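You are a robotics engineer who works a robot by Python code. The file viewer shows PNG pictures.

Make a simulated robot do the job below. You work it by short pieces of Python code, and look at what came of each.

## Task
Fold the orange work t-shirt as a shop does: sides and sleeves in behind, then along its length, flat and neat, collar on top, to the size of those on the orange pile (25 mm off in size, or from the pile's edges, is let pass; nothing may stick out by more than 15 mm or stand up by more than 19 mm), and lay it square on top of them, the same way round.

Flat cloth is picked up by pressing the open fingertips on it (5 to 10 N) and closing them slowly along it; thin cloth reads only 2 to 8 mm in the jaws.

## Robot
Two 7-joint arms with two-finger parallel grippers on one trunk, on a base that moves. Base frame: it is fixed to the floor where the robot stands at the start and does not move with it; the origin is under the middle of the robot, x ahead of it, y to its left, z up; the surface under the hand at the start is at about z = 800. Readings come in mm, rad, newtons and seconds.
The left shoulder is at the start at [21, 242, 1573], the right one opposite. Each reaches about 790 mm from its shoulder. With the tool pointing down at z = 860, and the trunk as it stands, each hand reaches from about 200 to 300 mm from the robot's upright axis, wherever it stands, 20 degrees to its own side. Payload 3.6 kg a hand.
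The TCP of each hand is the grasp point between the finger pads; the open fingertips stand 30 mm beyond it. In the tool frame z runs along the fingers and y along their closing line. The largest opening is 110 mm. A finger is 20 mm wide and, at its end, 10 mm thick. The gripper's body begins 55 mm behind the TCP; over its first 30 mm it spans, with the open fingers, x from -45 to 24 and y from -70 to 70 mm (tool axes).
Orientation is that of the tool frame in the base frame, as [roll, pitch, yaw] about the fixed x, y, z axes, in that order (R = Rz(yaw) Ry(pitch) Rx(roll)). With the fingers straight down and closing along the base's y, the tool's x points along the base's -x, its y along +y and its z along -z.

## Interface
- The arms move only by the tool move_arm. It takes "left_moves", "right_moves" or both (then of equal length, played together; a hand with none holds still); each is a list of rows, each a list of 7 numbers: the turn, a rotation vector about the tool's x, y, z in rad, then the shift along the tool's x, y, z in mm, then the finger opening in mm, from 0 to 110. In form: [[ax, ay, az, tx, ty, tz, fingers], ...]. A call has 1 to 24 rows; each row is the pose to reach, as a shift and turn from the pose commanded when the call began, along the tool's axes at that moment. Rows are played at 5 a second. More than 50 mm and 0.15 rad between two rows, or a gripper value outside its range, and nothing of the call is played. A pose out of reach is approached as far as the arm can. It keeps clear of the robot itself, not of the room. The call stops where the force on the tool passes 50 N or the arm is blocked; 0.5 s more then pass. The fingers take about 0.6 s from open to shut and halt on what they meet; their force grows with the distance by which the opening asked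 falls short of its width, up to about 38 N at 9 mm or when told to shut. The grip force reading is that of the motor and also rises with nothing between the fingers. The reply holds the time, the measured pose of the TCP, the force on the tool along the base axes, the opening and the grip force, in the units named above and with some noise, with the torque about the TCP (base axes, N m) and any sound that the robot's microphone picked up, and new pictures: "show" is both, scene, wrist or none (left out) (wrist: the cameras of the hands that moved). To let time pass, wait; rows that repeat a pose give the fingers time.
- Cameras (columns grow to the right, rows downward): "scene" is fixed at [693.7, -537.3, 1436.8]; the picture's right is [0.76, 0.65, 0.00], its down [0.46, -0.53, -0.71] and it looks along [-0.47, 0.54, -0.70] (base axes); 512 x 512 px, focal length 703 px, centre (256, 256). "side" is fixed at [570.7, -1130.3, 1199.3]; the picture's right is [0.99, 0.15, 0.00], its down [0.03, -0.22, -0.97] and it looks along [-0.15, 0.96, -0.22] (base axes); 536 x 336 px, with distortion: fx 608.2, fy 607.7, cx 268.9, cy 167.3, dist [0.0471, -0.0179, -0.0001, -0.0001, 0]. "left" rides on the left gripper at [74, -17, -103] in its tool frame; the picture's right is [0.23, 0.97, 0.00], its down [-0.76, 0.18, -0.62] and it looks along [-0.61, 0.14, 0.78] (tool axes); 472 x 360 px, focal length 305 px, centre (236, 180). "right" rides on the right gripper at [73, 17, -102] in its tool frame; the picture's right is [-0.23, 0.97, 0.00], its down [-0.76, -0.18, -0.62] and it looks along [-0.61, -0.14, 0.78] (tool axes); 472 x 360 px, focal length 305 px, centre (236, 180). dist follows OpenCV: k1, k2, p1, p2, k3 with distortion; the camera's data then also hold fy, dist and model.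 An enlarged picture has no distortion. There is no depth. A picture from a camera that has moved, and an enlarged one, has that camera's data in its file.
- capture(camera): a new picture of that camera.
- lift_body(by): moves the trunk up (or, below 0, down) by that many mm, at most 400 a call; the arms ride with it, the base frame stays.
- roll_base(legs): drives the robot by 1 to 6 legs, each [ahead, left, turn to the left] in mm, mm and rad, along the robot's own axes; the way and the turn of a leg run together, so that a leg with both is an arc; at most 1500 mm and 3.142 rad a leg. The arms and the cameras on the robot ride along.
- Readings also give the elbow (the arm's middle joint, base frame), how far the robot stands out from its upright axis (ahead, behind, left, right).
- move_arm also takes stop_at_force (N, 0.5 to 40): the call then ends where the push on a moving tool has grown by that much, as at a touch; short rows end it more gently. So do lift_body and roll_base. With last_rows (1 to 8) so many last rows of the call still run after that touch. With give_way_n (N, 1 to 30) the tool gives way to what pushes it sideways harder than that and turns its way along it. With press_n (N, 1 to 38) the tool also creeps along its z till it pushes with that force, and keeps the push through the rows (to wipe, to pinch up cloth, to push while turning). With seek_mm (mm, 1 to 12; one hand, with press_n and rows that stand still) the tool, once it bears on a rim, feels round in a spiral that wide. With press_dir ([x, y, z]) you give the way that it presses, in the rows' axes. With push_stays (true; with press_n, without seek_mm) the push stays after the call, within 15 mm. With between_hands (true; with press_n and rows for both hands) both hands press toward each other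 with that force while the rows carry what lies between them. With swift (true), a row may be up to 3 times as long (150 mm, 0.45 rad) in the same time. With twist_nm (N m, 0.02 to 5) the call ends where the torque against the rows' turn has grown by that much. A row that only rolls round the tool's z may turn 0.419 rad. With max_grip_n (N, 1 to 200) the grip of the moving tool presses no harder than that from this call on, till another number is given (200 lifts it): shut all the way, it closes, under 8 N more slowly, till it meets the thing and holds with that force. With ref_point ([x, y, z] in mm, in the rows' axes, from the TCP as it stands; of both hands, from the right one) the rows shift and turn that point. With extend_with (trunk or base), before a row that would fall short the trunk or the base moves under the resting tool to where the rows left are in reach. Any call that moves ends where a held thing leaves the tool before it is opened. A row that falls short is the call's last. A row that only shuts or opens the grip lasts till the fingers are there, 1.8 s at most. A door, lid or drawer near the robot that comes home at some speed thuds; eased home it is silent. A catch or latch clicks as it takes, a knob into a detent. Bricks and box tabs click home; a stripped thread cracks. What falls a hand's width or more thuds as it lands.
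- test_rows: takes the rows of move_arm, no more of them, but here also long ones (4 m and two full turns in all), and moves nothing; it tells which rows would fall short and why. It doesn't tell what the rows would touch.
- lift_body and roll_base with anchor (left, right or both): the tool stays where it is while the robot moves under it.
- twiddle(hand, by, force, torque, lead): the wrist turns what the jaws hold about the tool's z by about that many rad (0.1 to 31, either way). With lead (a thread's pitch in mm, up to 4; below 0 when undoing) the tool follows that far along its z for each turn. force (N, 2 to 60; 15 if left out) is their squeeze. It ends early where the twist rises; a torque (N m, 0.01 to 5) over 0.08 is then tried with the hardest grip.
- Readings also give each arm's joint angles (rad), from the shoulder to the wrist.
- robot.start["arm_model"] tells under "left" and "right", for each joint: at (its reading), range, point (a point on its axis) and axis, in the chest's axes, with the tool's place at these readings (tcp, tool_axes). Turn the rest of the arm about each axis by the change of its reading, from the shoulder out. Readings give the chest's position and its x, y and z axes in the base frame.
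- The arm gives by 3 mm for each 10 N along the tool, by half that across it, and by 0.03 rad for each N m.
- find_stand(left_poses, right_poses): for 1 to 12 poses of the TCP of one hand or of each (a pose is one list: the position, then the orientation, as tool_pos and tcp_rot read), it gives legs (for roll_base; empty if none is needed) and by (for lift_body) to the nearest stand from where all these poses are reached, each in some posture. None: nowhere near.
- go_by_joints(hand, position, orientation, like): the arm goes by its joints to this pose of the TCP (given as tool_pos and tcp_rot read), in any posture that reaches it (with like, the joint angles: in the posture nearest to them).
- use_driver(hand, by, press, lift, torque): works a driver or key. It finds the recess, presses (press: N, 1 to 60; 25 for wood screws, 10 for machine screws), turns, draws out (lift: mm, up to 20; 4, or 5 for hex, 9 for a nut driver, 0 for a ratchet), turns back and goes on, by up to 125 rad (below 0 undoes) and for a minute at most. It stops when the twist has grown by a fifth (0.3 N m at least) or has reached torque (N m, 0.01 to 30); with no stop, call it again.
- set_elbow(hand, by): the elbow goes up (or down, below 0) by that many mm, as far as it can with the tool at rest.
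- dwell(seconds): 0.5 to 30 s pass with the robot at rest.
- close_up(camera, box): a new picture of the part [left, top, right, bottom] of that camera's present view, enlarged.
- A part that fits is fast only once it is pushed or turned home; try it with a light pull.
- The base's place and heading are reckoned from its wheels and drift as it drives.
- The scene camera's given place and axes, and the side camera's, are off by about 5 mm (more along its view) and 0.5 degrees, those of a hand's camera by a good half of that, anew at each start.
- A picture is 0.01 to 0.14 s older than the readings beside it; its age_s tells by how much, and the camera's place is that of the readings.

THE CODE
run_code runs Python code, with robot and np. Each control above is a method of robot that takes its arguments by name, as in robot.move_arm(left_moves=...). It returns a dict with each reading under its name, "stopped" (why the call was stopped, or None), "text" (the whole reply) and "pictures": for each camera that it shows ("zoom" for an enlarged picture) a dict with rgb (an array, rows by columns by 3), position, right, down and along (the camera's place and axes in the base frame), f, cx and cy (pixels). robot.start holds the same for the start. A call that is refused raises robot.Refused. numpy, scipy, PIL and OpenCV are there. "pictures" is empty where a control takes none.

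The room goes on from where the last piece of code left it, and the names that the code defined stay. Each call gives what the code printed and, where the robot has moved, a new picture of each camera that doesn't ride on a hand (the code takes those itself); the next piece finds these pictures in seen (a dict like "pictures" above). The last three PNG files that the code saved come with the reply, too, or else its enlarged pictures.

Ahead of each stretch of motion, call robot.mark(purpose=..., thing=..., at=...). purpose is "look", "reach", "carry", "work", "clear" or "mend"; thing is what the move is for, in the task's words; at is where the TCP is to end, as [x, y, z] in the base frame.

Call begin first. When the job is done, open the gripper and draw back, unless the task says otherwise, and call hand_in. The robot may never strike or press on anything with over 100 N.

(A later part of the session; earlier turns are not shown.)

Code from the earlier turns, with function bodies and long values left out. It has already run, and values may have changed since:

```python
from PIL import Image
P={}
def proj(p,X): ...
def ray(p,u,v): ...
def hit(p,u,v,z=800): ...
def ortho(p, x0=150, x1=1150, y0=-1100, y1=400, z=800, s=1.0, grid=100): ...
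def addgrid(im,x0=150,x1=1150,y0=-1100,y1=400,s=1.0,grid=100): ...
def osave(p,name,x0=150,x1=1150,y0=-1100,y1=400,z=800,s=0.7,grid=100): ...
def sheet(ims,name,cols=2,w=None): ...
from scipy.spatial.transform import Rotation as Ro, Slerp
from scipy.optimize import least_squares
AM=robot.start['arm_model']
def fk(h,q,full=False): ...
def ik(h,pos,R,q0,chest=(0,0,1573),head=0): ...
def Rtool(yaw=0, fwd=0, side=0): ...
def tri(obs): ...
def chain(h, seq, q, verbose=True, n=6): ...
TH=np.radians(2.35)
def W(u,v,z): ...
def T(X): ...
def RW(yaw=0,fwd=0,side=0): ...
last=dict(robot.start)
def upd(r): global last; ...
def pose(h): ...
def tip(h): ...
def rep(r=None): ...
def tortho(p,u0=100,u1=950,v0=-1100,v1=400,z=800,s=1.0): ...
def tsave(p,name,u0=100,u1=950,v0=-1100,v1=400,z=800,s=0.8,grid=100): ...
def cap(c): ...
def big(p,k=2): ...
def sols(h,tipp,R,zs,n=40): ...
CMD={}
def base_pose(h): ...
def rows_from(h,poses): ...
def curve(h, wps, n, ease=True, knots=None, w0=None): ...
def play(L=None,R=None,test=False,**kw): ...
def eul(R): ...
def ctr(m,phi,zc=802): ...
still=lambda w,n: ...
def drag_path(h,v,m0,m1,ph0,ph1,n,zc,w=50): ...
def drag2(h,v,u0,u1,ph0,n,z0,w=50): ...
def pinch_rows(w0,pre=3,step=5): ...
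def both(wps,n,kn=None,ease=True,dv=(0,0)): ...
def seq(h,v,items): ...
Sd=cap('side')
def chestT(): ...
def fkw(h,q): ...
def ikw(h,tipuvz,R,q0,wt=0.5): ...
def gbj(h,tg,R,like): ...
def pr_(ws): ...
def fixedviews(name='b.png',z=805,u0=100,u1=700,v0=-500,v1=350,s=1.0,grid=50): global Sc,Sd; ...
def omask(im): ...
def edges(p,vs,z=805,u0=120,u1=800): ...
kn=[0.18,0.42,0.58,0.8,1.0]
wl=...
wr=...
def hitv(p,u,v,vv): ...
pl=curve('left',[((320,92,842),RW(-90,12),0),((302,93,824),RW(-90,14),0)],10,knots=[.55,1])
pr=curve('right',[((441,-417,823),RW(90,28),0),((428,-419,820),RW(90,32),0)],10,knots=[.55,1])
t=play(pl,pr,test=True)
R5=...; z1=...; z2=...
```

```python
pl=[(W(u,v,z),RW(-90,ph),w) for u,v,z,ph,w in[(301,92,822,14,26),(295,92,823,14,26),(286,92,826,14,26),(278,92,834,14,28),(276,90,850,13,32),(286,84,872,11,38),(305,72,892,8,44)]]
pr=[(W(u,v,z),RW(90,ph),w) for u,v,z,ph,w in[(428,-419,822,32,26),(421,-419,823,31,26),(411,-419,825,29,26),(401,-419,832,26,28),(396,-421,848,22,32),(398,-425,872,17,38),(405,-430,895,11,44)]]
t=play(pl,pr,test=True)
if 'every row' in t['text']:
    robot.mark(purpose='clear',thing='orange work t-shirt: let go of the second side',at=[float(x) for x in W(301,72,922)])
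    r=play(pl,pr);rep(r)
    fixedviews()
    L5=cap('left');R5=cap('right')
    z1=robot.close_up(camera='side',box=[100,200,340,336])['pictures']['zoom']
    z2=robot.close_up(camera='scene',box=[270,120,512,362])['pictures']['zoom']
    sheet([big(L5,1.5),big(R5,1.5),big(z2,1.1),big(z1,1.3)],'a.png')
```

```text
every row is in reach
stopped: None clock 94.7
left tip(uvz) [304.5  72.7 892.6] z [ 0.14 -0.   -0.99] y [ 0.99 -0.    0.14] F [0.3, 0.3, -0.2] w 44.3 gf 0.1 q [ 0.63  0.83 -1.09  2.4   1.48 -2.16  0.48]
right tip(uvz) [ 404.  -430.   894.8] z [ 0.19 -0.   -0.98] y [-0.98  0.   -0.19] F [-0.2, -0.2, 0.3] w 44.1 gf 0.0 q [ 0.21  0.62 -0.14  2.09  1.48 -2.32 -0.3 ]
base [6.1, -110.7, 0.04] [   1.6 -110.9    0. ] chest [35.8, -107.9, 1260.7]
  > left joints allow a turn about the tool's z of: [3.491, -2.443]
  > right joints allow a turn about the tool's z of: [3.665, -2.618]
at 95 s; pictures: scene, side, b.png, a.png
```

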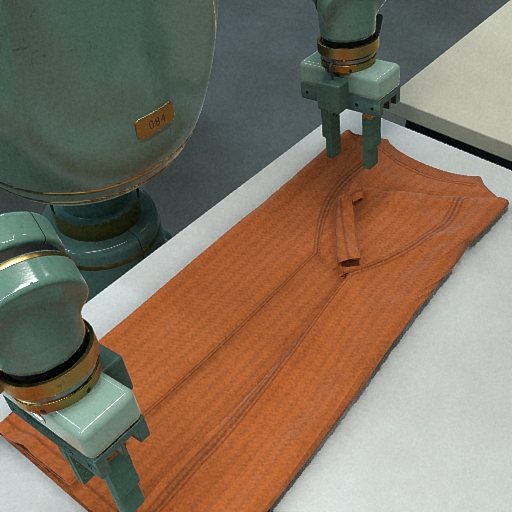

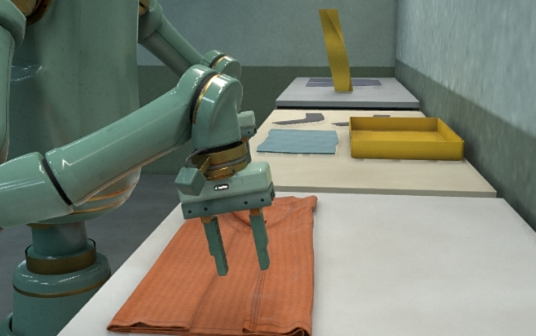

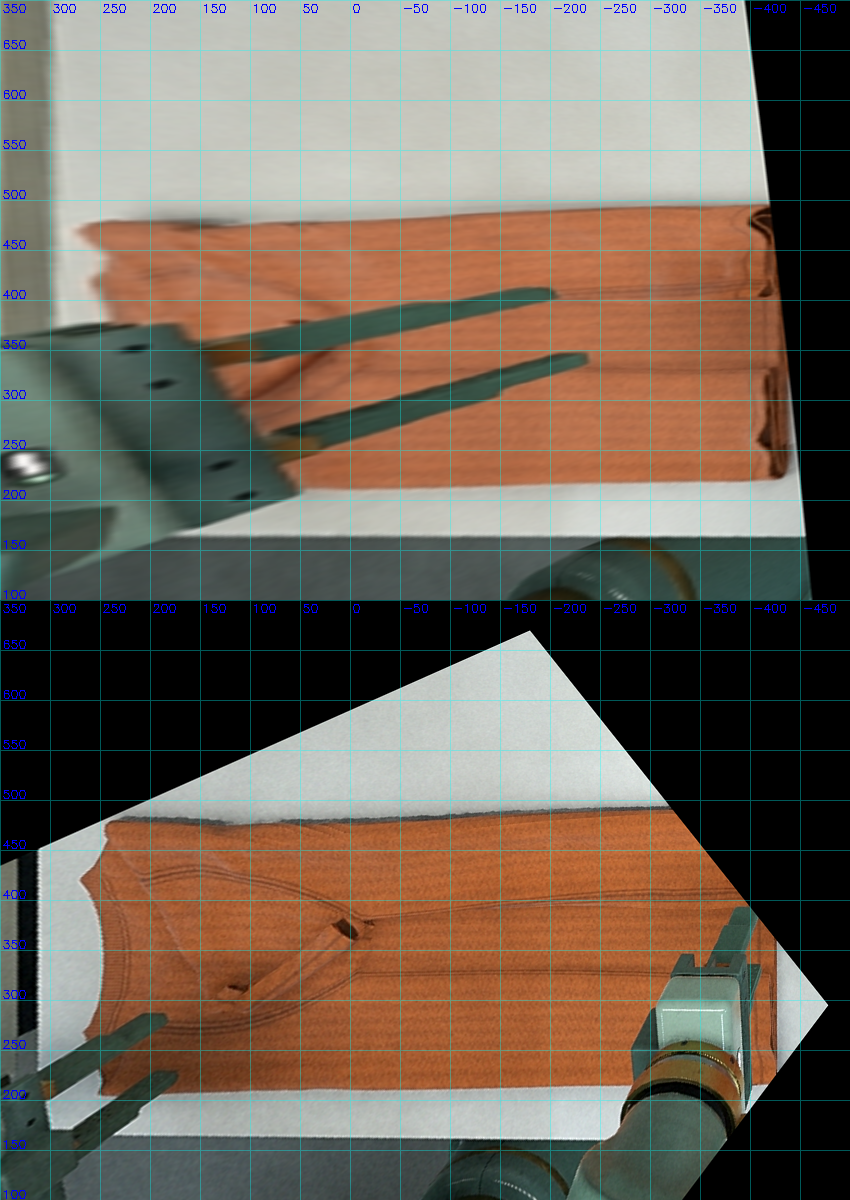

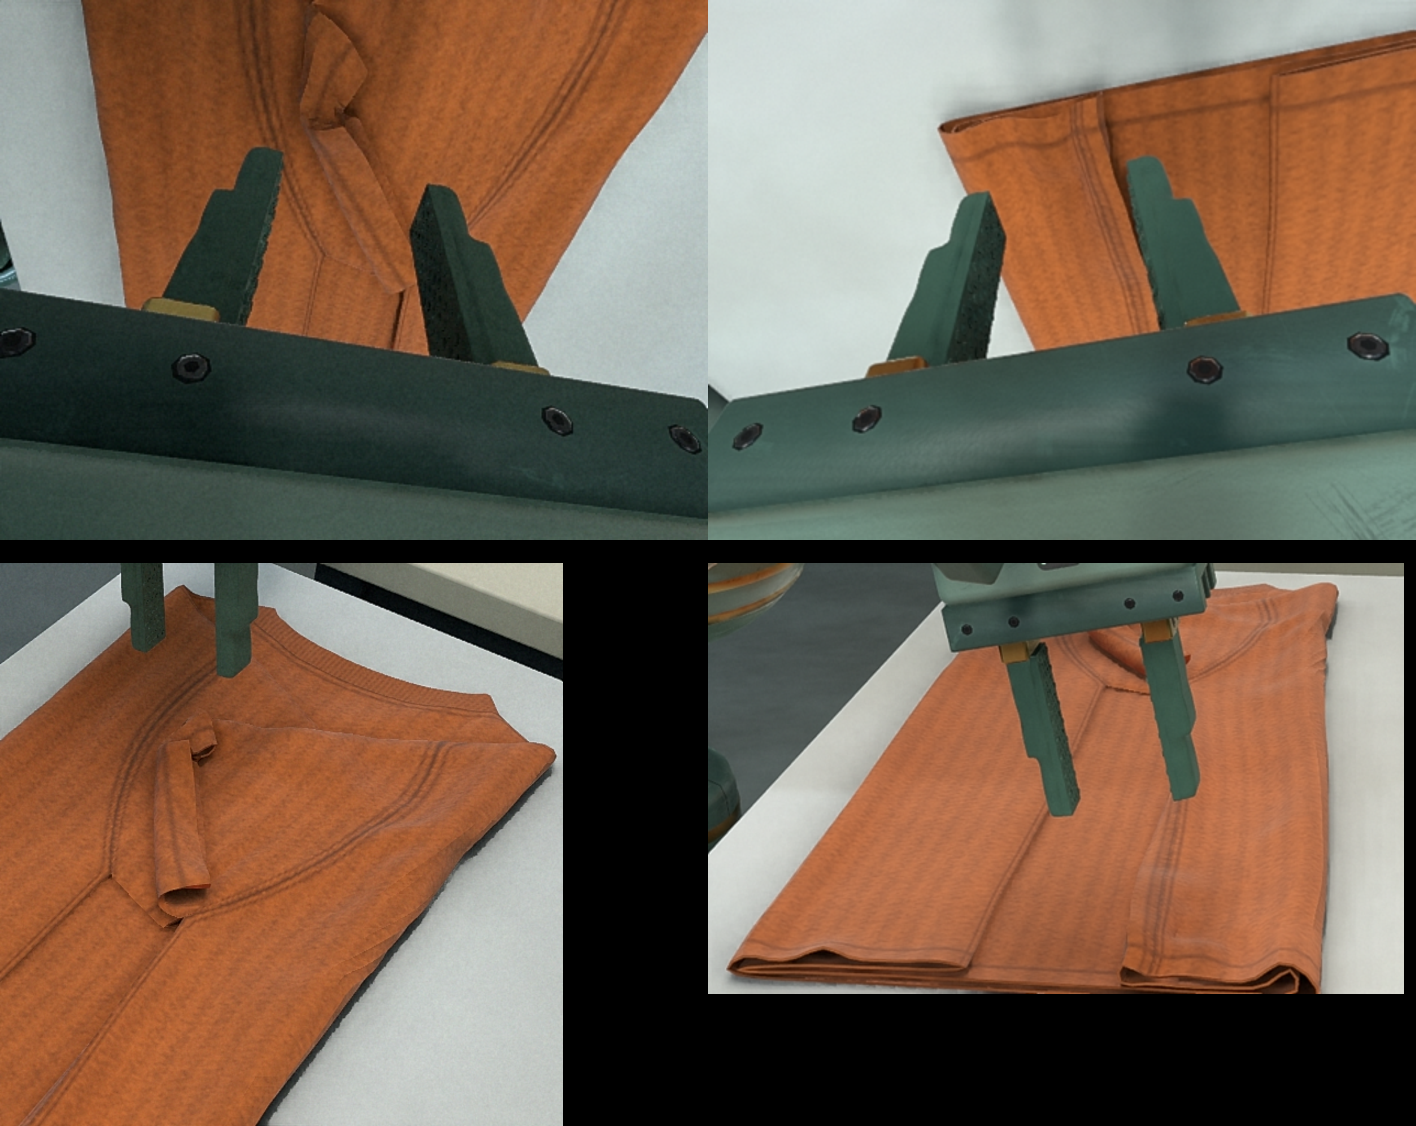

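```python
z1=robot.close_up(camera='scene',box=[315,180,415,280])['pictures']['zoom']
z2=robot.close_up(camera='scene',box=[330,60,512,242])['pictures']['zoom']
a=tsave(L5,None,230,430,-50,200,812,3,25);b=tsave(Sc,None,230,430,-50,200,812,3,25)
sheet([z1['rgb'],z2['rgb']],'a.png');sheet([a,b],'b.png')
# table end and next table from two cameras
for nm,p in(('scene',Sc),('left0',P['left']),('side',P['side'])):
    im=tsave(p,None,150,550,250,450,800,1.5,25);globals()['im_'+nm]=im
sheet([im_scene,im_left0,im_side],'c.png',3)
```

```text
at 95 s; pictures: a.png, b.png, c.png
```

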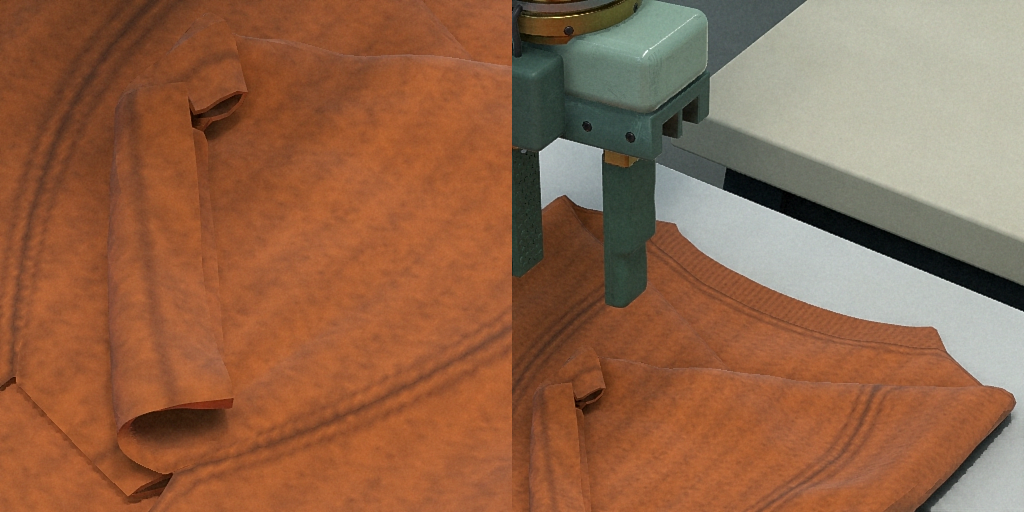

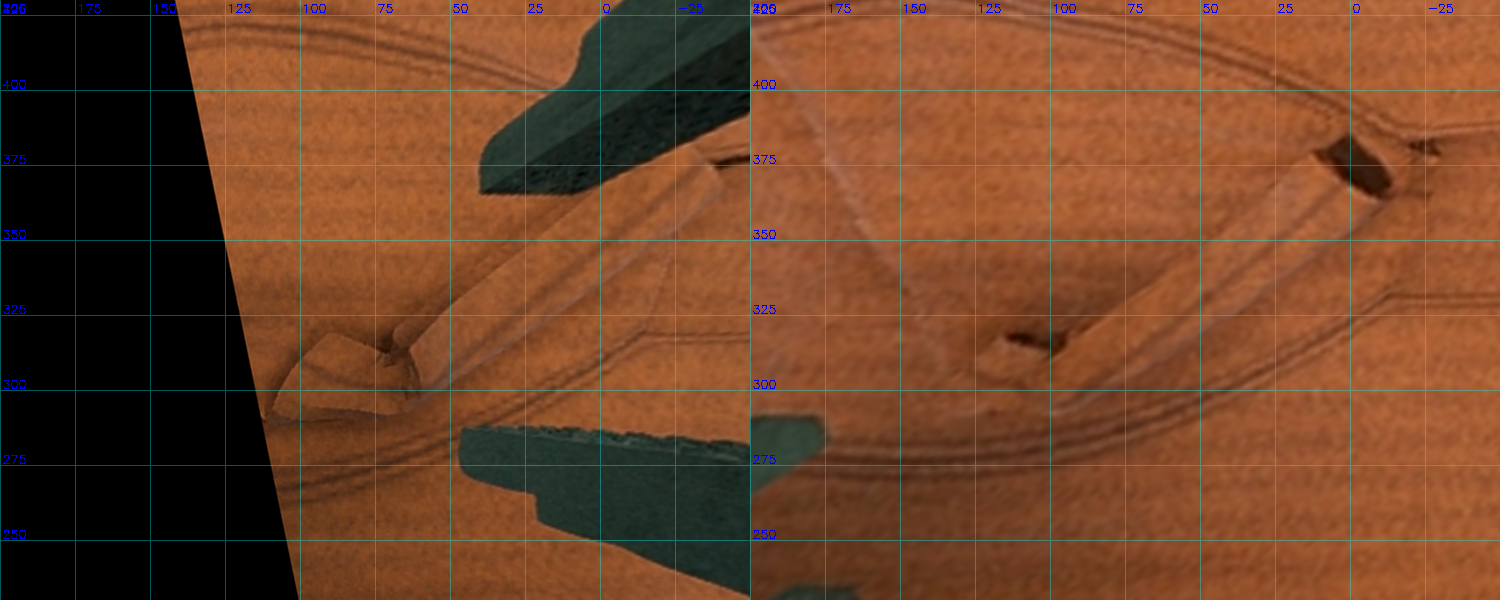

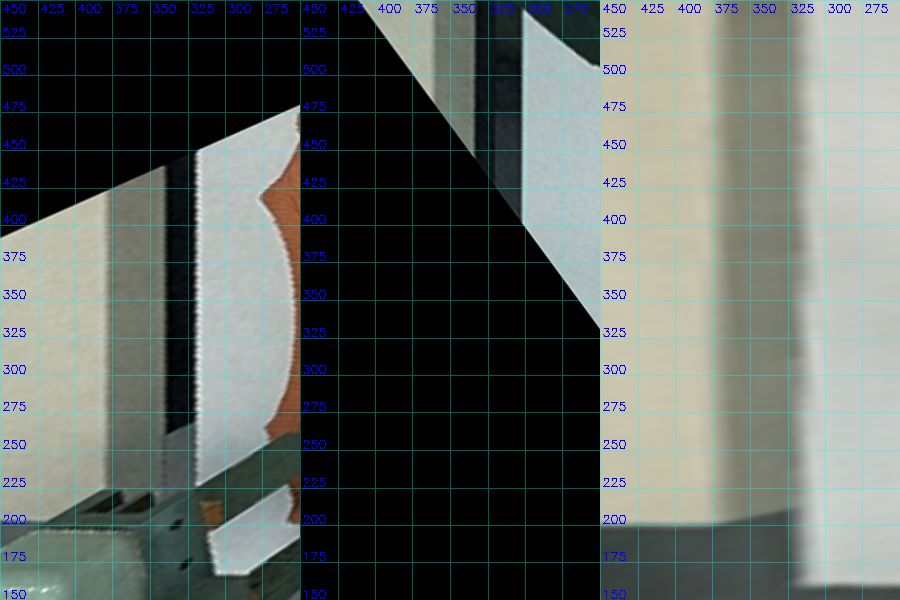

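```python
def stand(ub,vb,hd,zs):
    pit=0.089*np.clip((1400-zs)/139,0,2)
    C=Ro.from_euler('z',np.radians(hd)).as_matrix()@Ro.from_euler('y',pit).as_matrix()
    c=np.array([ub,vb,zs])+Ro.from_euler('z',np.radians(hd)).apply([31*pit/0.089,0,0])
    return c,C
def ikS(h,tp,R,S,q0,wt=0.6):
    c,C=S;pc=C.T@(np.array(tp,float)-30*R[:,2]-c);Rc=C.T@R
    lo,hi=np.array(AM[h]['range']).T;q0=np.clip(q0,lo+.11,hi-.11)
    def f(q):
        p,r=fk(h,q);return np.r_[p-pc,200*Ro.from_matrix(r@Rc.T).as_rotvec(),wt*(q-q0)]
    s=least_squares(f,q0,bounds=(lo+.1,hi-.1),max_nfev=40)
    return s.x,np.linalg.norm(s.fun[:6])
def spheres(h,q,S):
    c,C=S;p,R,pts=fk(h,q,True);out=[]
    for a,b,r,n in((pts[1],pts[3],55,4),(pts[3],pts[5],48,6)):
        for t in np.linspace(0.3 if n==4 else 0,1,n):out.append((a+(b-a)*t,r))
    out.append((pts[5],58));out.append((p-130*R[:,2],45))
    for y in(-45,0,45):out.append((p+R@np.array([-10,y,-80]),38))
    out.append((p+R@np.array([76,0,-108]),28));out.append((p,14))
    return np.array([c+C@x for x,_ in out]),np.array([r for _,r in out])
def clear(qL,qR,S):
    a,ra=spheres('left',qL,S);b,rb=spheres('right',qR,S)
    d=(np.linalg.norm(a[:,None]-b[None],axis=2)-ra[:,None]-rb[None]).min()
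    c,C=S;tt=[]
    for X,r in((a[2:],ra[2:]),(b[2:],rb[2:])):
        l=(X-c)@C;e=np.hypot((l[:,0]-15)/150,l[:,1]/165);dr=(e-1)*155;dz=np.maximum(-390-l[:,2],0)
        tt.append((np.where(dr>0,np.hypot(dr,dz),np.where(dz>0,dz,dr))-r).min())
    return d,min(tt),min((a[:10,2]-ra[:10]).min(),(b[:10,2]-rb[:10]).min())
QN=np.array([.5,.5,-.5,1.6,1.0,-1.6,-.3])
def ev(name,pL,RL_,pR,RR_,S,qs=None,v=True):
    qL,eL=ikS('left',pL,RL_,S,QN+[0,0,0,0,0,0,1] if qs is None else qs[0]);qR,eR=ikS('right',pR,RR_,S,QN-[0,0,0,0,0,0,1.2] if qs is None else qs[1])
    cl=clear(qL,qR,S)
    if v:print(name.ljust(8),'eL %.0f eR %.0f'%(eL,eR),'arm-arm %.0f torso %.0f low %.0f'%cl,qL,qR)
    return (qL,qR),max(eL,eR),cl
for ub,hd,zs in((-60,20,1380),(-60,35,1380),(-100,30,1330)):
    print('--- op3',ub,hd,zs)
    vb=-420;S=stand(ub,vb,hd,zs)
    qs,_,_=ev('hem',(273,-400,802),Rtool(0),(442,-400,802),Rtool(180),S)
    qs,_,_=ev('up',(270,-200,1075),Rtool(0),(439,-200,1075),Rtool(180),S,qs)
    S=stand(ub,vb+330,hd,zs)
    qs,_,_=ev('end',(257,225,815),Rtool(0,0,-25),(426,225,815),Rtool(180,0,-25),S,qs)
for ub,vb,hd,zs in((-60,250,0,1380),(-60,400,0,1380),(-60,550,0,1380),(-60,250,25,1380),(-60,400,25,1380),(-60,550,-15,1380),(-60,400,25,1300),(-60,550,0,1300)):
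    print('--- gap',ub,vb,hd,zs)
    S=stand(ub,vb,hd,zs)
    qs,_,_=ev('gap',(235,317,806),Rtool(0,0,-45),(445,317,806),Rtool(180,0,-45),S)
```

```text
--- op3 -60 20 1380
hem      eL 0 eR 0 arm-arm 18 torso -8 low 974 [ 0.56 -0.26 -1.27  0.82  0.91 -1.51  1.18] [ 0.69  0.08 -0.8   0.68  0.97 -1.42 -1.96]
up       eL 0 eR 0 arm-arm 33 torso 62 low 1220 [ 1.19  0.5  -1.38  1.89  1.94 -2.06  1.68] [ 1.26 -0.29 -0.95  0.51  1.45 -1.97 -1.47]
end      eL 0 eR 169 arm-arm 34 torso 30 low 966 [ 0.66  0.51 -1.13  1.02  1.77 -1.29  0.27] [ 0.98 -0.3  -1.57  0.48  1.27 -1.23 -1.53]
--- op3 -60 35 1380
hem      eL 33 eR 0 arm-arm 74 torso -12 low 974 [ 0.63 -0.3  -1.57  0.87  1.03 -1.35  1.11] [ 0.43  0.42 -0.66  1.14  1.05 -1.55 -1.72]
up       eL 0 eR 0 arm-arm 53 torso 126 low 1185 [ 1.25  0.18 -1.44  1.62  1.92 -2.03  1.46] [ 1.05  0.16 -0.85  1.15  1.67 -2.32 -0.99]
end      eL 0 eR 124 arm-arm 24 torso 36 low 966 [ 0.88 -0.   -1.28  0.32  1.9  -1.35 -0.09] [ 0.99 -0.29 -1.32  0.19  1.19 -1.31 -1.56]
--- op3 -100 30 1330
hem      eL 24 eR 0 arm-arm 50 torso 10 low 974 [ 0.8  -0.3  -1.57  0.91  1.21 -1.47  1.22] [ 0.58  0.35 -0.61  1.11  1.1  -1.73 -1.75]
up       eL 0 eR 0 arm-arm 44 torso 112 low 1176 [ 1.5   0.22 -1.53  1.59  2.08 -1.93  1.47] [ 1.23 -0.01 -0.75  0.89  1.61 -2.38 -1.13]
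end      eL 0 eR 127 arm-arm 17 torso 44 low 966 [ 0.95  0.25 -1.36  0.79  1.95 -1.39  0.25] [ 1.12 -0.3  -1.57  0.26  1.46 -1.36 -1.57]
--- gap -60 250 0 1380
gap      eL 0 eR 146 arm-arm 39 torso 17 low 914 [ 0.05  0.36 -0.59  1.39  1.5  -1.16  0.41] [ 0.86 -0.3  -1.57  0.56  1.02 -1.58 -1.63]
--- gap -60 400 0 1380
gap      eL 0 eR 80 arm-arm 44 torso 17 low 914 [ 0.25  0.15 -0.96  1.21  1.28 -0.88  0.64] [ 0.86 -0.3  -1.57  0.28  1.   -1.55 -1.79]
--- gap -60 550 0 1380
gap      eL 0 eR 41 arm-arm 37 torso -24 low 914 [ 0.51 -0.3  -1.34  0.58  1.48 -0.55  0.54] [ 0.83 -0.15 -1.24  0.19  0.67 -1.47 -1.98]
--- gap -60 250 25 1380
gap      eL 0 eR 79 arm-arm 61 torso 22 low 914 [ 0.33 -0.02 -0.68  0.93  1.45 -1.43  0.25] [ 0.9  -0.23 -1.48  0.19  1.22 -1.65 -1.57]
--- gap -60 400 25 1380
gap      eL 0 eR 21 arm-arm 62 torso -26 low 914 [ 0.38 -0.26 -1.01  0.7   1.39 -1.07  0.29] [ 0.78 -0.08 -0.86  0.19  0.63 -1.73 -1.68]
--- gap -60 550 -15 1380
gap      eL 0 eR 77 arm-arm 24 torso 6 low 914 [ 0.32 -0.07 -0.97  0.97  1.   -0.64  0.89] [ 0.86 -0.3  -1.57  0.23  0.8  -1.35 -2.06]
--- gap -60 400 25 1300
gap      eL 0 eR 0 arm-arm 51 torso 19 low 914 [ 0.47 -0.06 -1.21  1.26  1.37 -1.19  0.8 ] [ 0.67  0.11 -0.71  0.88  0.99 -2.55 -1.26]
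--- gap -60 550 0 1300
gap      eL 0 eR 0 arm-arm 22 torso 7 low 914 [ 0.46 -0.12 -1.21  1.2   1.   -0.9   1.18] [ 0.86 -0.08 -0.96  0.5   0.64 -1.98 -1.84]
at 95 s; pictures: none, as the robot has not moved
```

```python
res=[]
for ub in(-150,-200):
  for hd in(15,25,35):
    for zs in(1261,):
        ok=[]
        for dv in range(-50,451,50):
            S=stand(ub,-dv,hd,zs)
            qs,e1,c1=ev('',(270,0,802),Rtool(0),(440,0,802),Rtool(180),S,v=False)
            qs,e2,c2=ev('',(270,0,1020),Rtool(0),(440,0,1020),Rtool(180),S,qs,v=False)
            ok.append('%d:%s%s(%d,%d)'%(dv,'Y' if e1<1 else '-','Y' if e2<1 else '-',min(c1[0],c2[0]),min(c1[1],c2[1])))
        print('op3',ub,hd,zs,' '.join(ok))
        ok=[]
        for dv in range(-250,201,50):
            S=stand(ub,-dv,hd,zs)
            qs,e1,c1=ev('',(235,0,806),Rtool(0,0,-45),(445,0,806),Rtool(180,0,-45),S,v=False)
            ok.append('%d:%s(%d,%d)'%(dv,'Y' if e1<1 else '-',c1[0],c1[1]))
        print('   gap',' '.join(ok))
```

```text
op3 -150 15 1261 -50:-Y(7,37) 0:YY(-3,42) 50:YY(2,66) 100:-Y(1,69) 150:--(0,57) 200:--(9,52) 250:--(11,52) 300:--(12,51) 350:--(12,51) 400:--(14,51) 450:--(30,50)
   gap -250:-(34,14) -200:-(24,20) -150:-(23,7) -100:-(29,39) -50:-(36,64) 0:-(42,54) 50:-(43,48) 100:-(49,49) 150:-(42,49) 200:-(40,50)
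op3 -150 25 1261 -50:--(71,31) 0:--(37,35) 50:YY(9,29) 100:YY(15,55) 150:-Y(10,69) 200:-Y(16,75) 250:--(15,65) 300:--(12,56) 350:--(15,53) 400:--(12,53) 450:--(12,53)
   gap -250:-(53,1) -200:-(34,9) -150:-(33,17) -100:Y(35,0) -50:-(40,36) 0:-(45,57) 50:-(51,69) 100:-(49,60) 150:-(50,54) 200:-(44,51)
op3 -150 35 1261 -50:--(116,21) 0:--(96,28) 50:--(71,33) 100:-Y(42,38) 150:YY(21,33) 200:YY(20,35) 250:-Y(23,66) 300:--(21,84) 350:--(18,76) 400:--(19,69) 450:--(16,62)
   gap -250:-(108,-14) -200:-(94,-3) -150:-(71,6) -100:-(38,15) -50:-(42,23) 0:-(49,9) 50:-(52,35) 100:-(58,42) 150:-(55,58) 200:-(56,64)
op3 -200 15 1261 -50:--(-9,41) 0:-Y(-8,43) 50:-Y(-12,51) 100:--(-16,76) 150:--(-6,66) 200:--(-6,55) 250:--(2,53) 300:--(-3,52) 350:--(-4,52) 400:--(2,52) 450:--(26,52)
   gap -250:-(55,21) -200:-(34,26) -150:-(18,30) -100:-(22,42) -50:-(28,63) 0:-(30,64) 50:-(31,54) 100:-(28,50) 150:-(22,51) 200:-(26,51)
op3 -200 25 1261 -50:--(67,36) 0:--(42,39) 50:--(10,42) 100:-Y(3,45) 150:-Y(-3,50) 200:--(1,64) 250:--(1,74) 300:--(6,65) 350:--(-1,57) 400:--(-3,53) 450:--(0,54)
   gap -250:-(61,10) -200:-(59,16) -150:-(57,23) -100:-(42,28) -50:-(30,30) 0:-(38,44) 50:-(39,46) 100:-(39,61) 150:-(35,64) 200:-(26,57)
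op3 -200 35 1261 -50:--(117,27) 0:--(100,33) 50:--(86,37) 100:--(57,41) 150:--(28,44) 200:-Y(21,47) 250:--(8,49) 300:--(15,50) 350:--(13,57) 400:--(14,72) 450:--(3,72)
   gap -250:-(100,-5) -200:-(80,3) -150:-(65,12) -100:-(62,20) -50:-(66,27) 0:-(58,32) 50:-(55,36) 100:-(54,39) 150:-(51,42) 200:-(55,56)
at 95 s; pictures: none, as the robot has not moved
```

```python
pl=curve('left',[((338,80,860),RW(-90,3),0),((346,83,820),RW(-90,0),0),((332,83,812),RW(-90,0),0),((300,81,812),RW(-90,0),0),((262,78,812),RW(-90,0),0),((256,76,822),RW(-90,0),0),((262,74,848),RW(-90,0),0)],20,knots=[.16,.32,.42,.6,.82,.9,1],ease=False,w0=44)
t=play(pl,test=True)
if 'every row' in t['text']:
    robot.mark(purpose='mend',thing='orange work t-shirt: smooth the curled cuff',at=[float(x) for x in W(262,74,878)])
    r=play(pl);rep(r)
    fixedviews()
    L5=cap('left')
    z2=robot.close_up(camera='scene',box=[260,130,440,310])['pictures']['zoom']
    sheet([big(L5,1.5),big(z2,1.1)],'a.png')
```

```text
every row is in reach
stopped: None clock 99.1
left tip(uvz) [262.   74.9 848.6] z [ 0.   -0.01 -1.  ] y [ 1. -0.  0.] F [0.2, -0.2, -0.3] w 0.0 gf 29.8 q [ 0.51  0.84 -1.11  2.34  1.44 -2.08  0.4 ]
right tip(uvz) [ 404.6 -430.5  894.6] z [ 0.19  0.   -0.98] y [-0.98  0.   -0.19] F [-0.3, -0.1, -0.3] w 44.1 gf 0.0 q [ 0.21  0.62 -0.14  2.09  1.48 -2.32 -0.3 ]
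base [6.2, -110.8, 0.04] [   1.7 -111.     0. ] chest [36.7, -108.0, 1260.5]
  > left joints allow a turn about the tool's z of: [3.316, -2.618]
at 99 s; pictures: scene, side, b.png, a.png
```

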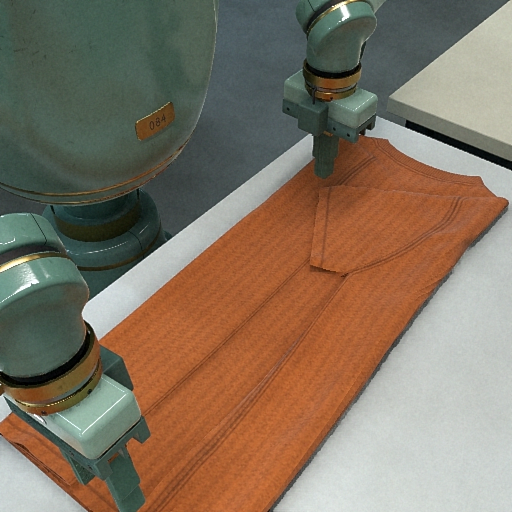

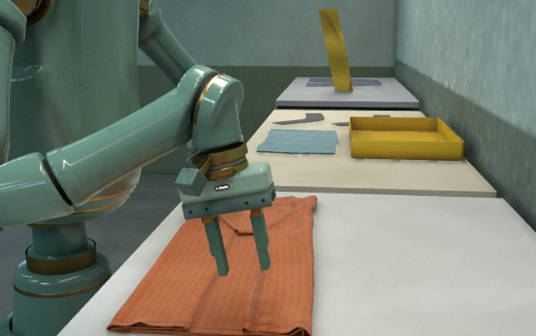

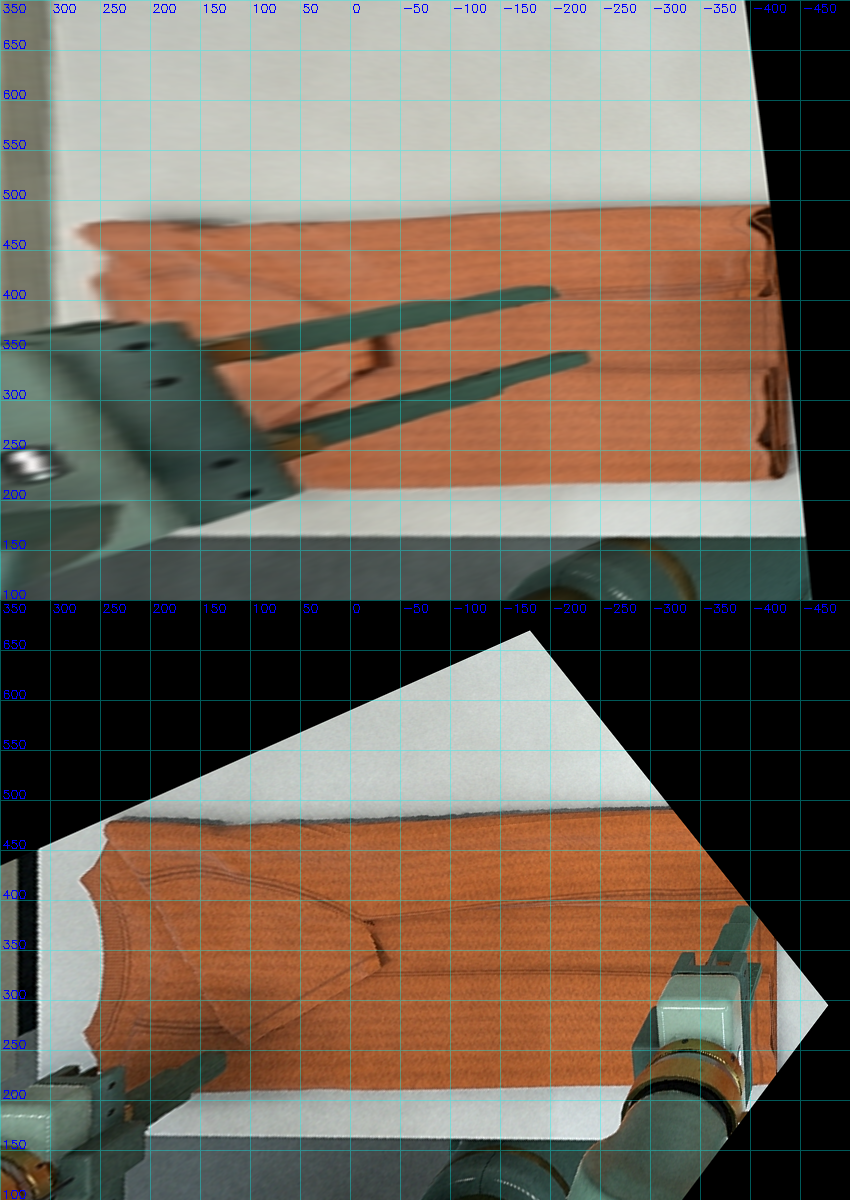

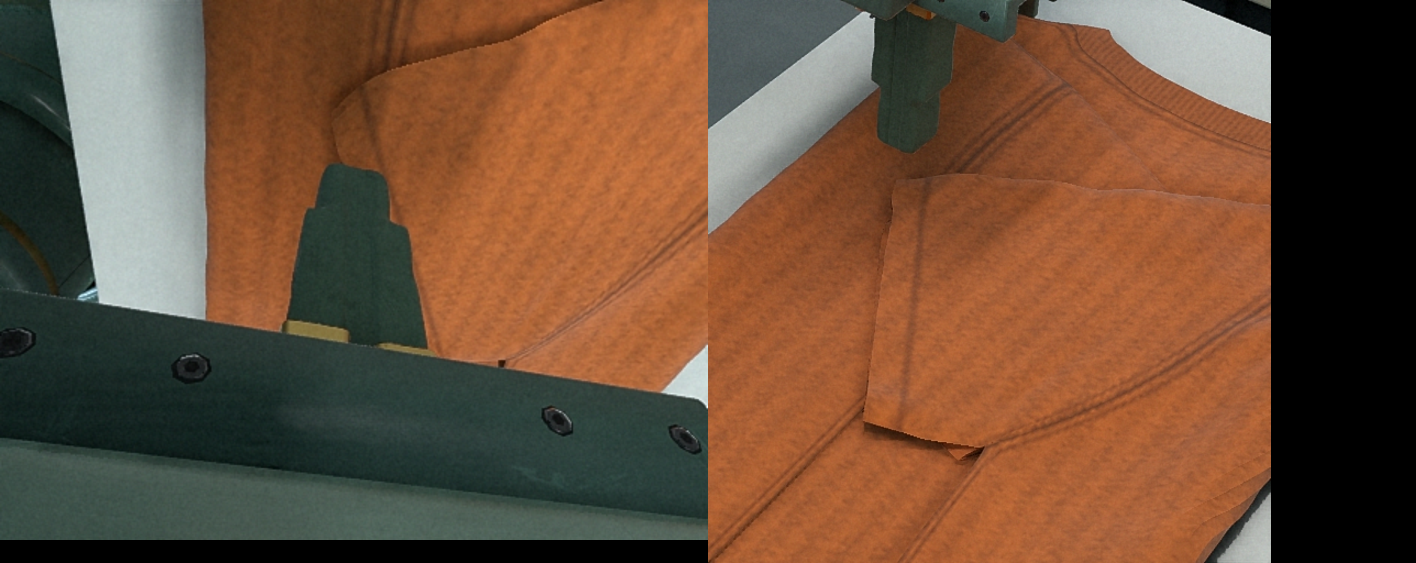

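```python
z2=robot.close_up(camera='left',box=[0,0,140,210])['pictures']['zoom']
im=np.clip(z2['rgb'].astype(float)*2.2,0,255).astype(np.uint8)
Image.fromarray(im).resize((im.shape[1]*2,im.shape[0]*2)).save('a.png')
def P7(tp,R): return [float(x) for x in W(*tp)-30*R[:,2]]+eul(R)
print(robot.find_stand(left_poses=[P7((273,-400,802),RW(0)),P7((270,-290,1017),RW(0))],right_poses=[P7((442,-400,802),RW(180)),P7((439,-290,1017),RW(180))])['text'])
print(robot.find_stand(left_poses=[P7((235,317,806),RW(0,0,-45))],right_poses=[P7((445,317,806),RW(180,0,-45))])['text'])
print(last['stands out'],last['trunk travel left (down, up)'])
for ub in(-40,-80):
  for hd in(15,25,35):
        zs=1261;ok=[]
        for dv in range(-100,351,50):
            S=stand(ub,-dv,hd,zs)
            qs,e1,c1=ev('',(270,0,802),Rtool(0),(440,0,802),Rtool(180),S,v=False)
            qs,e2,c2=ev('',(270,0,1020),Rtool(0),(440,0,1020),Rtool(180),S,qs,v=False)
            ok.append('%d:%s%s(%d,%d)'%(dv,'Y' if e1<1 else '-','Y' if e2<1 else '-',min(c1[0],c2[0]),min(c1[1],c2[1])))
        print('op3',ub,hd,zs,' '.join(ok))
```

```text
legs: [[0.0, -75.0, 0.0], [0.0, 0.0, -0.262]]
by: -100.0
legs: [[-75.0, 600.0, 0.0], [0.0, 0.0, 0.262]]
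by: -100.0
[440.0, 280.0, 530.0, 490.0] [-374.0, 389.0]
op3 -40 15 1261 -100:--(29,14) -50:YY(23,14) 0:YY(25,19) 50:YY(37,25) 100:YY(41,40) 150:YY(36,57) 200:-Y(41,48) 250:--(37,48) 300:--(41,47) 350:--(39,47)
op3 -40 25 1261 -100:--(76,4) -50:--(48,11) 0:YY(42,10) 50:YY(42,25) 100:YY(45,40) 150:YY(49,65) 200:YY(50,77) 250:-Y(42,49) 300:--(38,50) 350:--(40,50)
op3 -40 35 1261 -100:--(96,-22) -50:--(85,0) 0:--(59,9) 50:YY(51,11) 100:YY(50,29) 150:YY(49,54) 200:YY(49,68) 250:YY(53,75) 300:-Y(43,58) 350:-Y(37,51)
op3 -80 15 1261 -100:--(30,23) -50:YY(11,12) 0:YY(18,31) 50:YY(25,63) 100:YY(34,77) 150:YY(22,51) 200:-Y(31,50) 250:--(28,49) 300:--(35,49) 350:--(29,49)
op3 -80 25 1261 -100:--(87,13) -50:--(55,20) 0:YY(29,8) 50:YY(30,31) 100:YY(36,39) 150:YY(40,71) 200:YY(38,79) 250:-Y(31,51) 300:--(29,51) 350:--(34,51)
op3 -80 35 1261 -100:--(107,0) -50:--(97,9) 0:--(73,17) 50:YY(44,18) 100:YY(43,9) 150:YY(43,48) 200:YY(44,76) 250:YY(46,82) 300:-Y(36,68) 350:--(30,60)
at 99 s; pictures: scene, side, a.png
```

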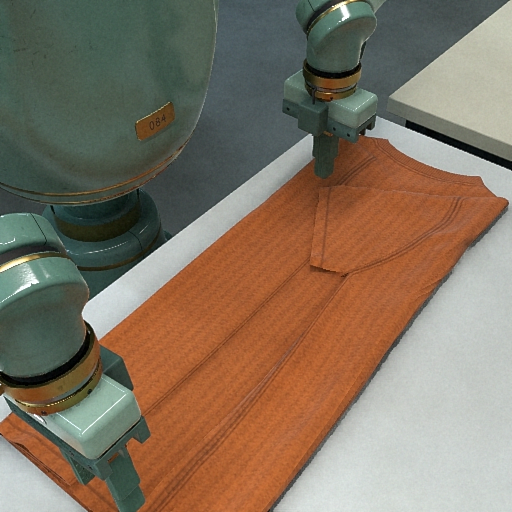

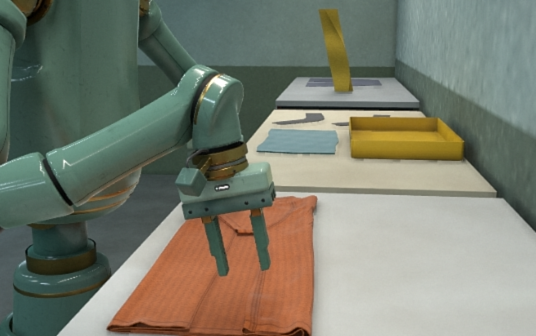

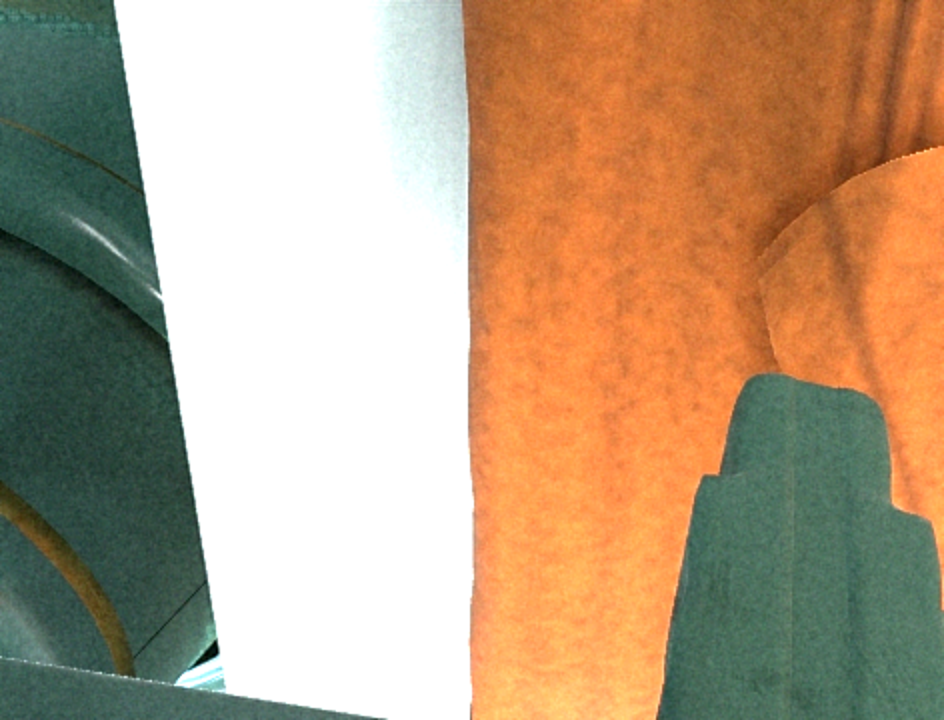

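```python
def leg_to(ub,vb,hd):
    x,y,h=last['robot x, y, heading'];tg=W(ub,vb,0);dth=TH+np.radians(hd)-h
    a=h+dth/2;d=np.array([tg[0]-x,tg[1]-y]);k=np.sinc(dth/2/np.pi)
    return [float((np.cos(a)*d[0]+np.sin(a)*d[1])/k),float((-np.sin(a)*d[0]+np.cos(a)*d[1])/k),float(dth)]
lg=leg_to(-60,-452,25);print(lg)
robot.mark(purpose='reach',thing='orange work t-shirt: both corners of the hem',at=[float(x) for x in W(270,-398,832)])
r=upd(robot.roll_base(legs=[lg]));CMD.clear();rep(r)
L5=cap('left');R5=cap('right')
sheet([big(L5,1.5),big(R5,1.5)],'a.png')
im=tsave(L5,None,-400,500,-900,0,150,0.9,50);Image.fromarray(np.clip(im*1.6,0,255).astype(np.uint8)).save('b.png')
```

```text
[-134.91493027709538, -322.2411480667028, 0.43734755042044915]
stopped: None clock 102.3
left tip(uvz) [  96.3 -175.3  848. ] z [ 0.01 -0.   -1.  ] y [0.9  0.43 0.  ] F [0.2, 0.2, -0.4] w 0.0 gf 29.2 q [ 0.51  0.83 -1.11  2.34  1.44 -2.08  0.4 ]
right tip(uvz) [ 441.8 -569.9  894.3] z [ 0.17  0.08 -0.98] y [-0.89 -0.42 -0.19] F [-0.3, -0.2, 0.3] w 44.1 gf 0.1 q [ 0.21  0.62 -0.14  2.09  1.48 -2.32 -0.3 ]
base [-41.3, -455.8, 0.484] [ -60.  -453.7    0. ] chest [-14.1, -441.8, 1260.5]
at 102 s; pictures: scene, side, a.png, b.png
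```

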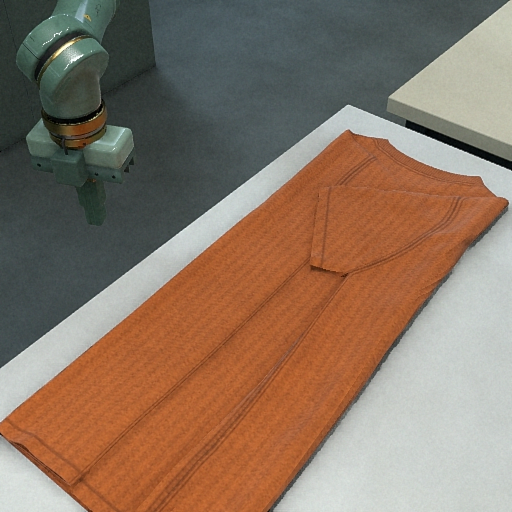

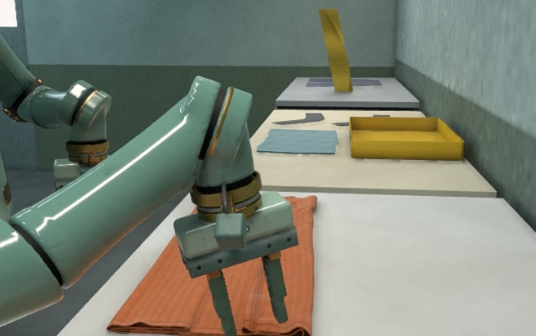

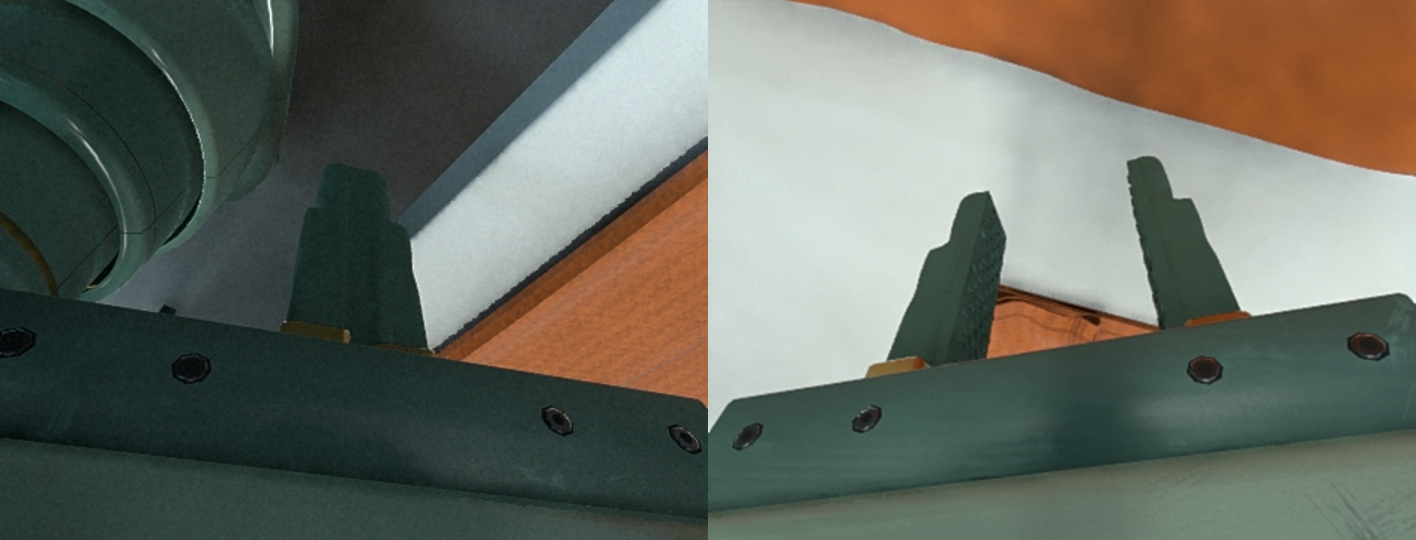

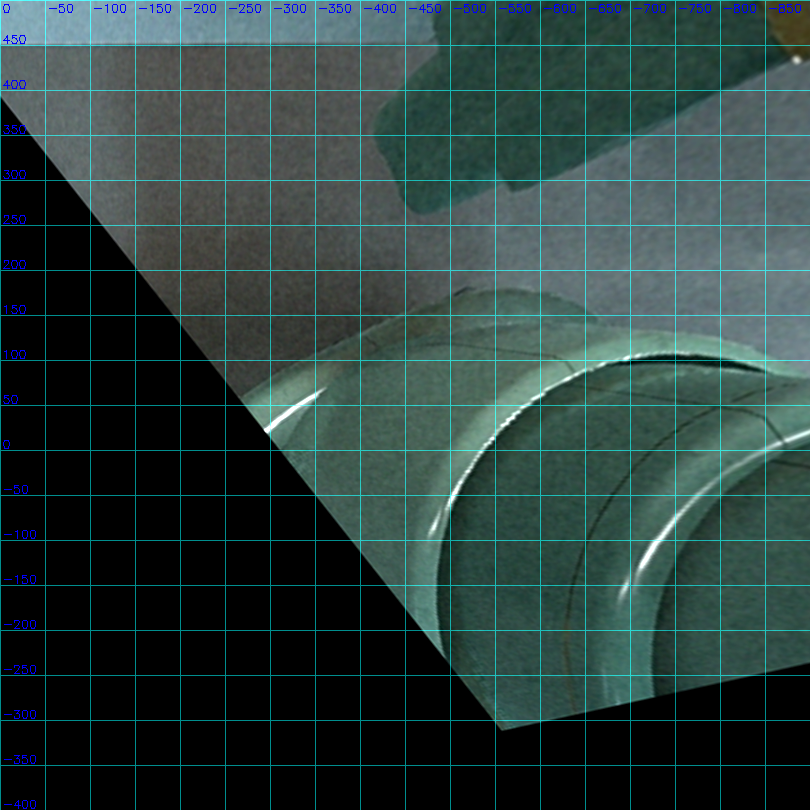

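```python
YA=1.4
pl=curve('left',[((205,-270,868),RW(-30),30),((270,-398,858),RW(YA),46)],14,w0=0)
pr=curve('right',[((452,-480,885),RW(150,4),46),((446,-394,858),RW(180+YA),46)],14,w0=44)
t=play(pl,pr,test=True)
if 'every row' in t['text']:
    r=play(pl,pr);rep(r)
    L5=cap('left');R5=cap('right')
    sheet([big(L5,1.5),big(R5,1.5)],'a.png')
    a=tsave(L5,None,190,520,-500,-280,808,2.5,25);b=tsave(R5,None,190,520,-500,-280,808,2.5,25)
    sheet([a,b],'b.png')
```

```text
every row is in reach
stopped: None clock 105.9
left tip(uvz) [ 270.3 -397.7  857.7] z [-0.   -0.01 -1.  ] y [-0.02  1.   -0.01] F [0.1, 0.1, -0.2] w 44.1 gf 0.1 q [ 0.84 -0.07 -1.33  1.57  1.53 -2.24  1.82]
right tip(uvz) [ 445.8 -394.   857.9] z [ 0. -0. -1.] y [ 0.02 -1.    0.  ] F [0.0, -0.1, 0.1] w 44.1 gf 0.1 q [ 0.68  0.27 -0.61  1.52  1.44 -2.38 -1.23]
base [-41.3, -455.5, 0.484] [ -59.9 -453.4    0. ] chest [-13.7, -440.9, 1260.3]
  > left joints allow a turn about the tool's z of: [4.712, -1.222]
  > right joints allow a turn about the tool's z of: [3.142, -1.745]
at 106 s; pictures: scene, side, a.png, b.png
```

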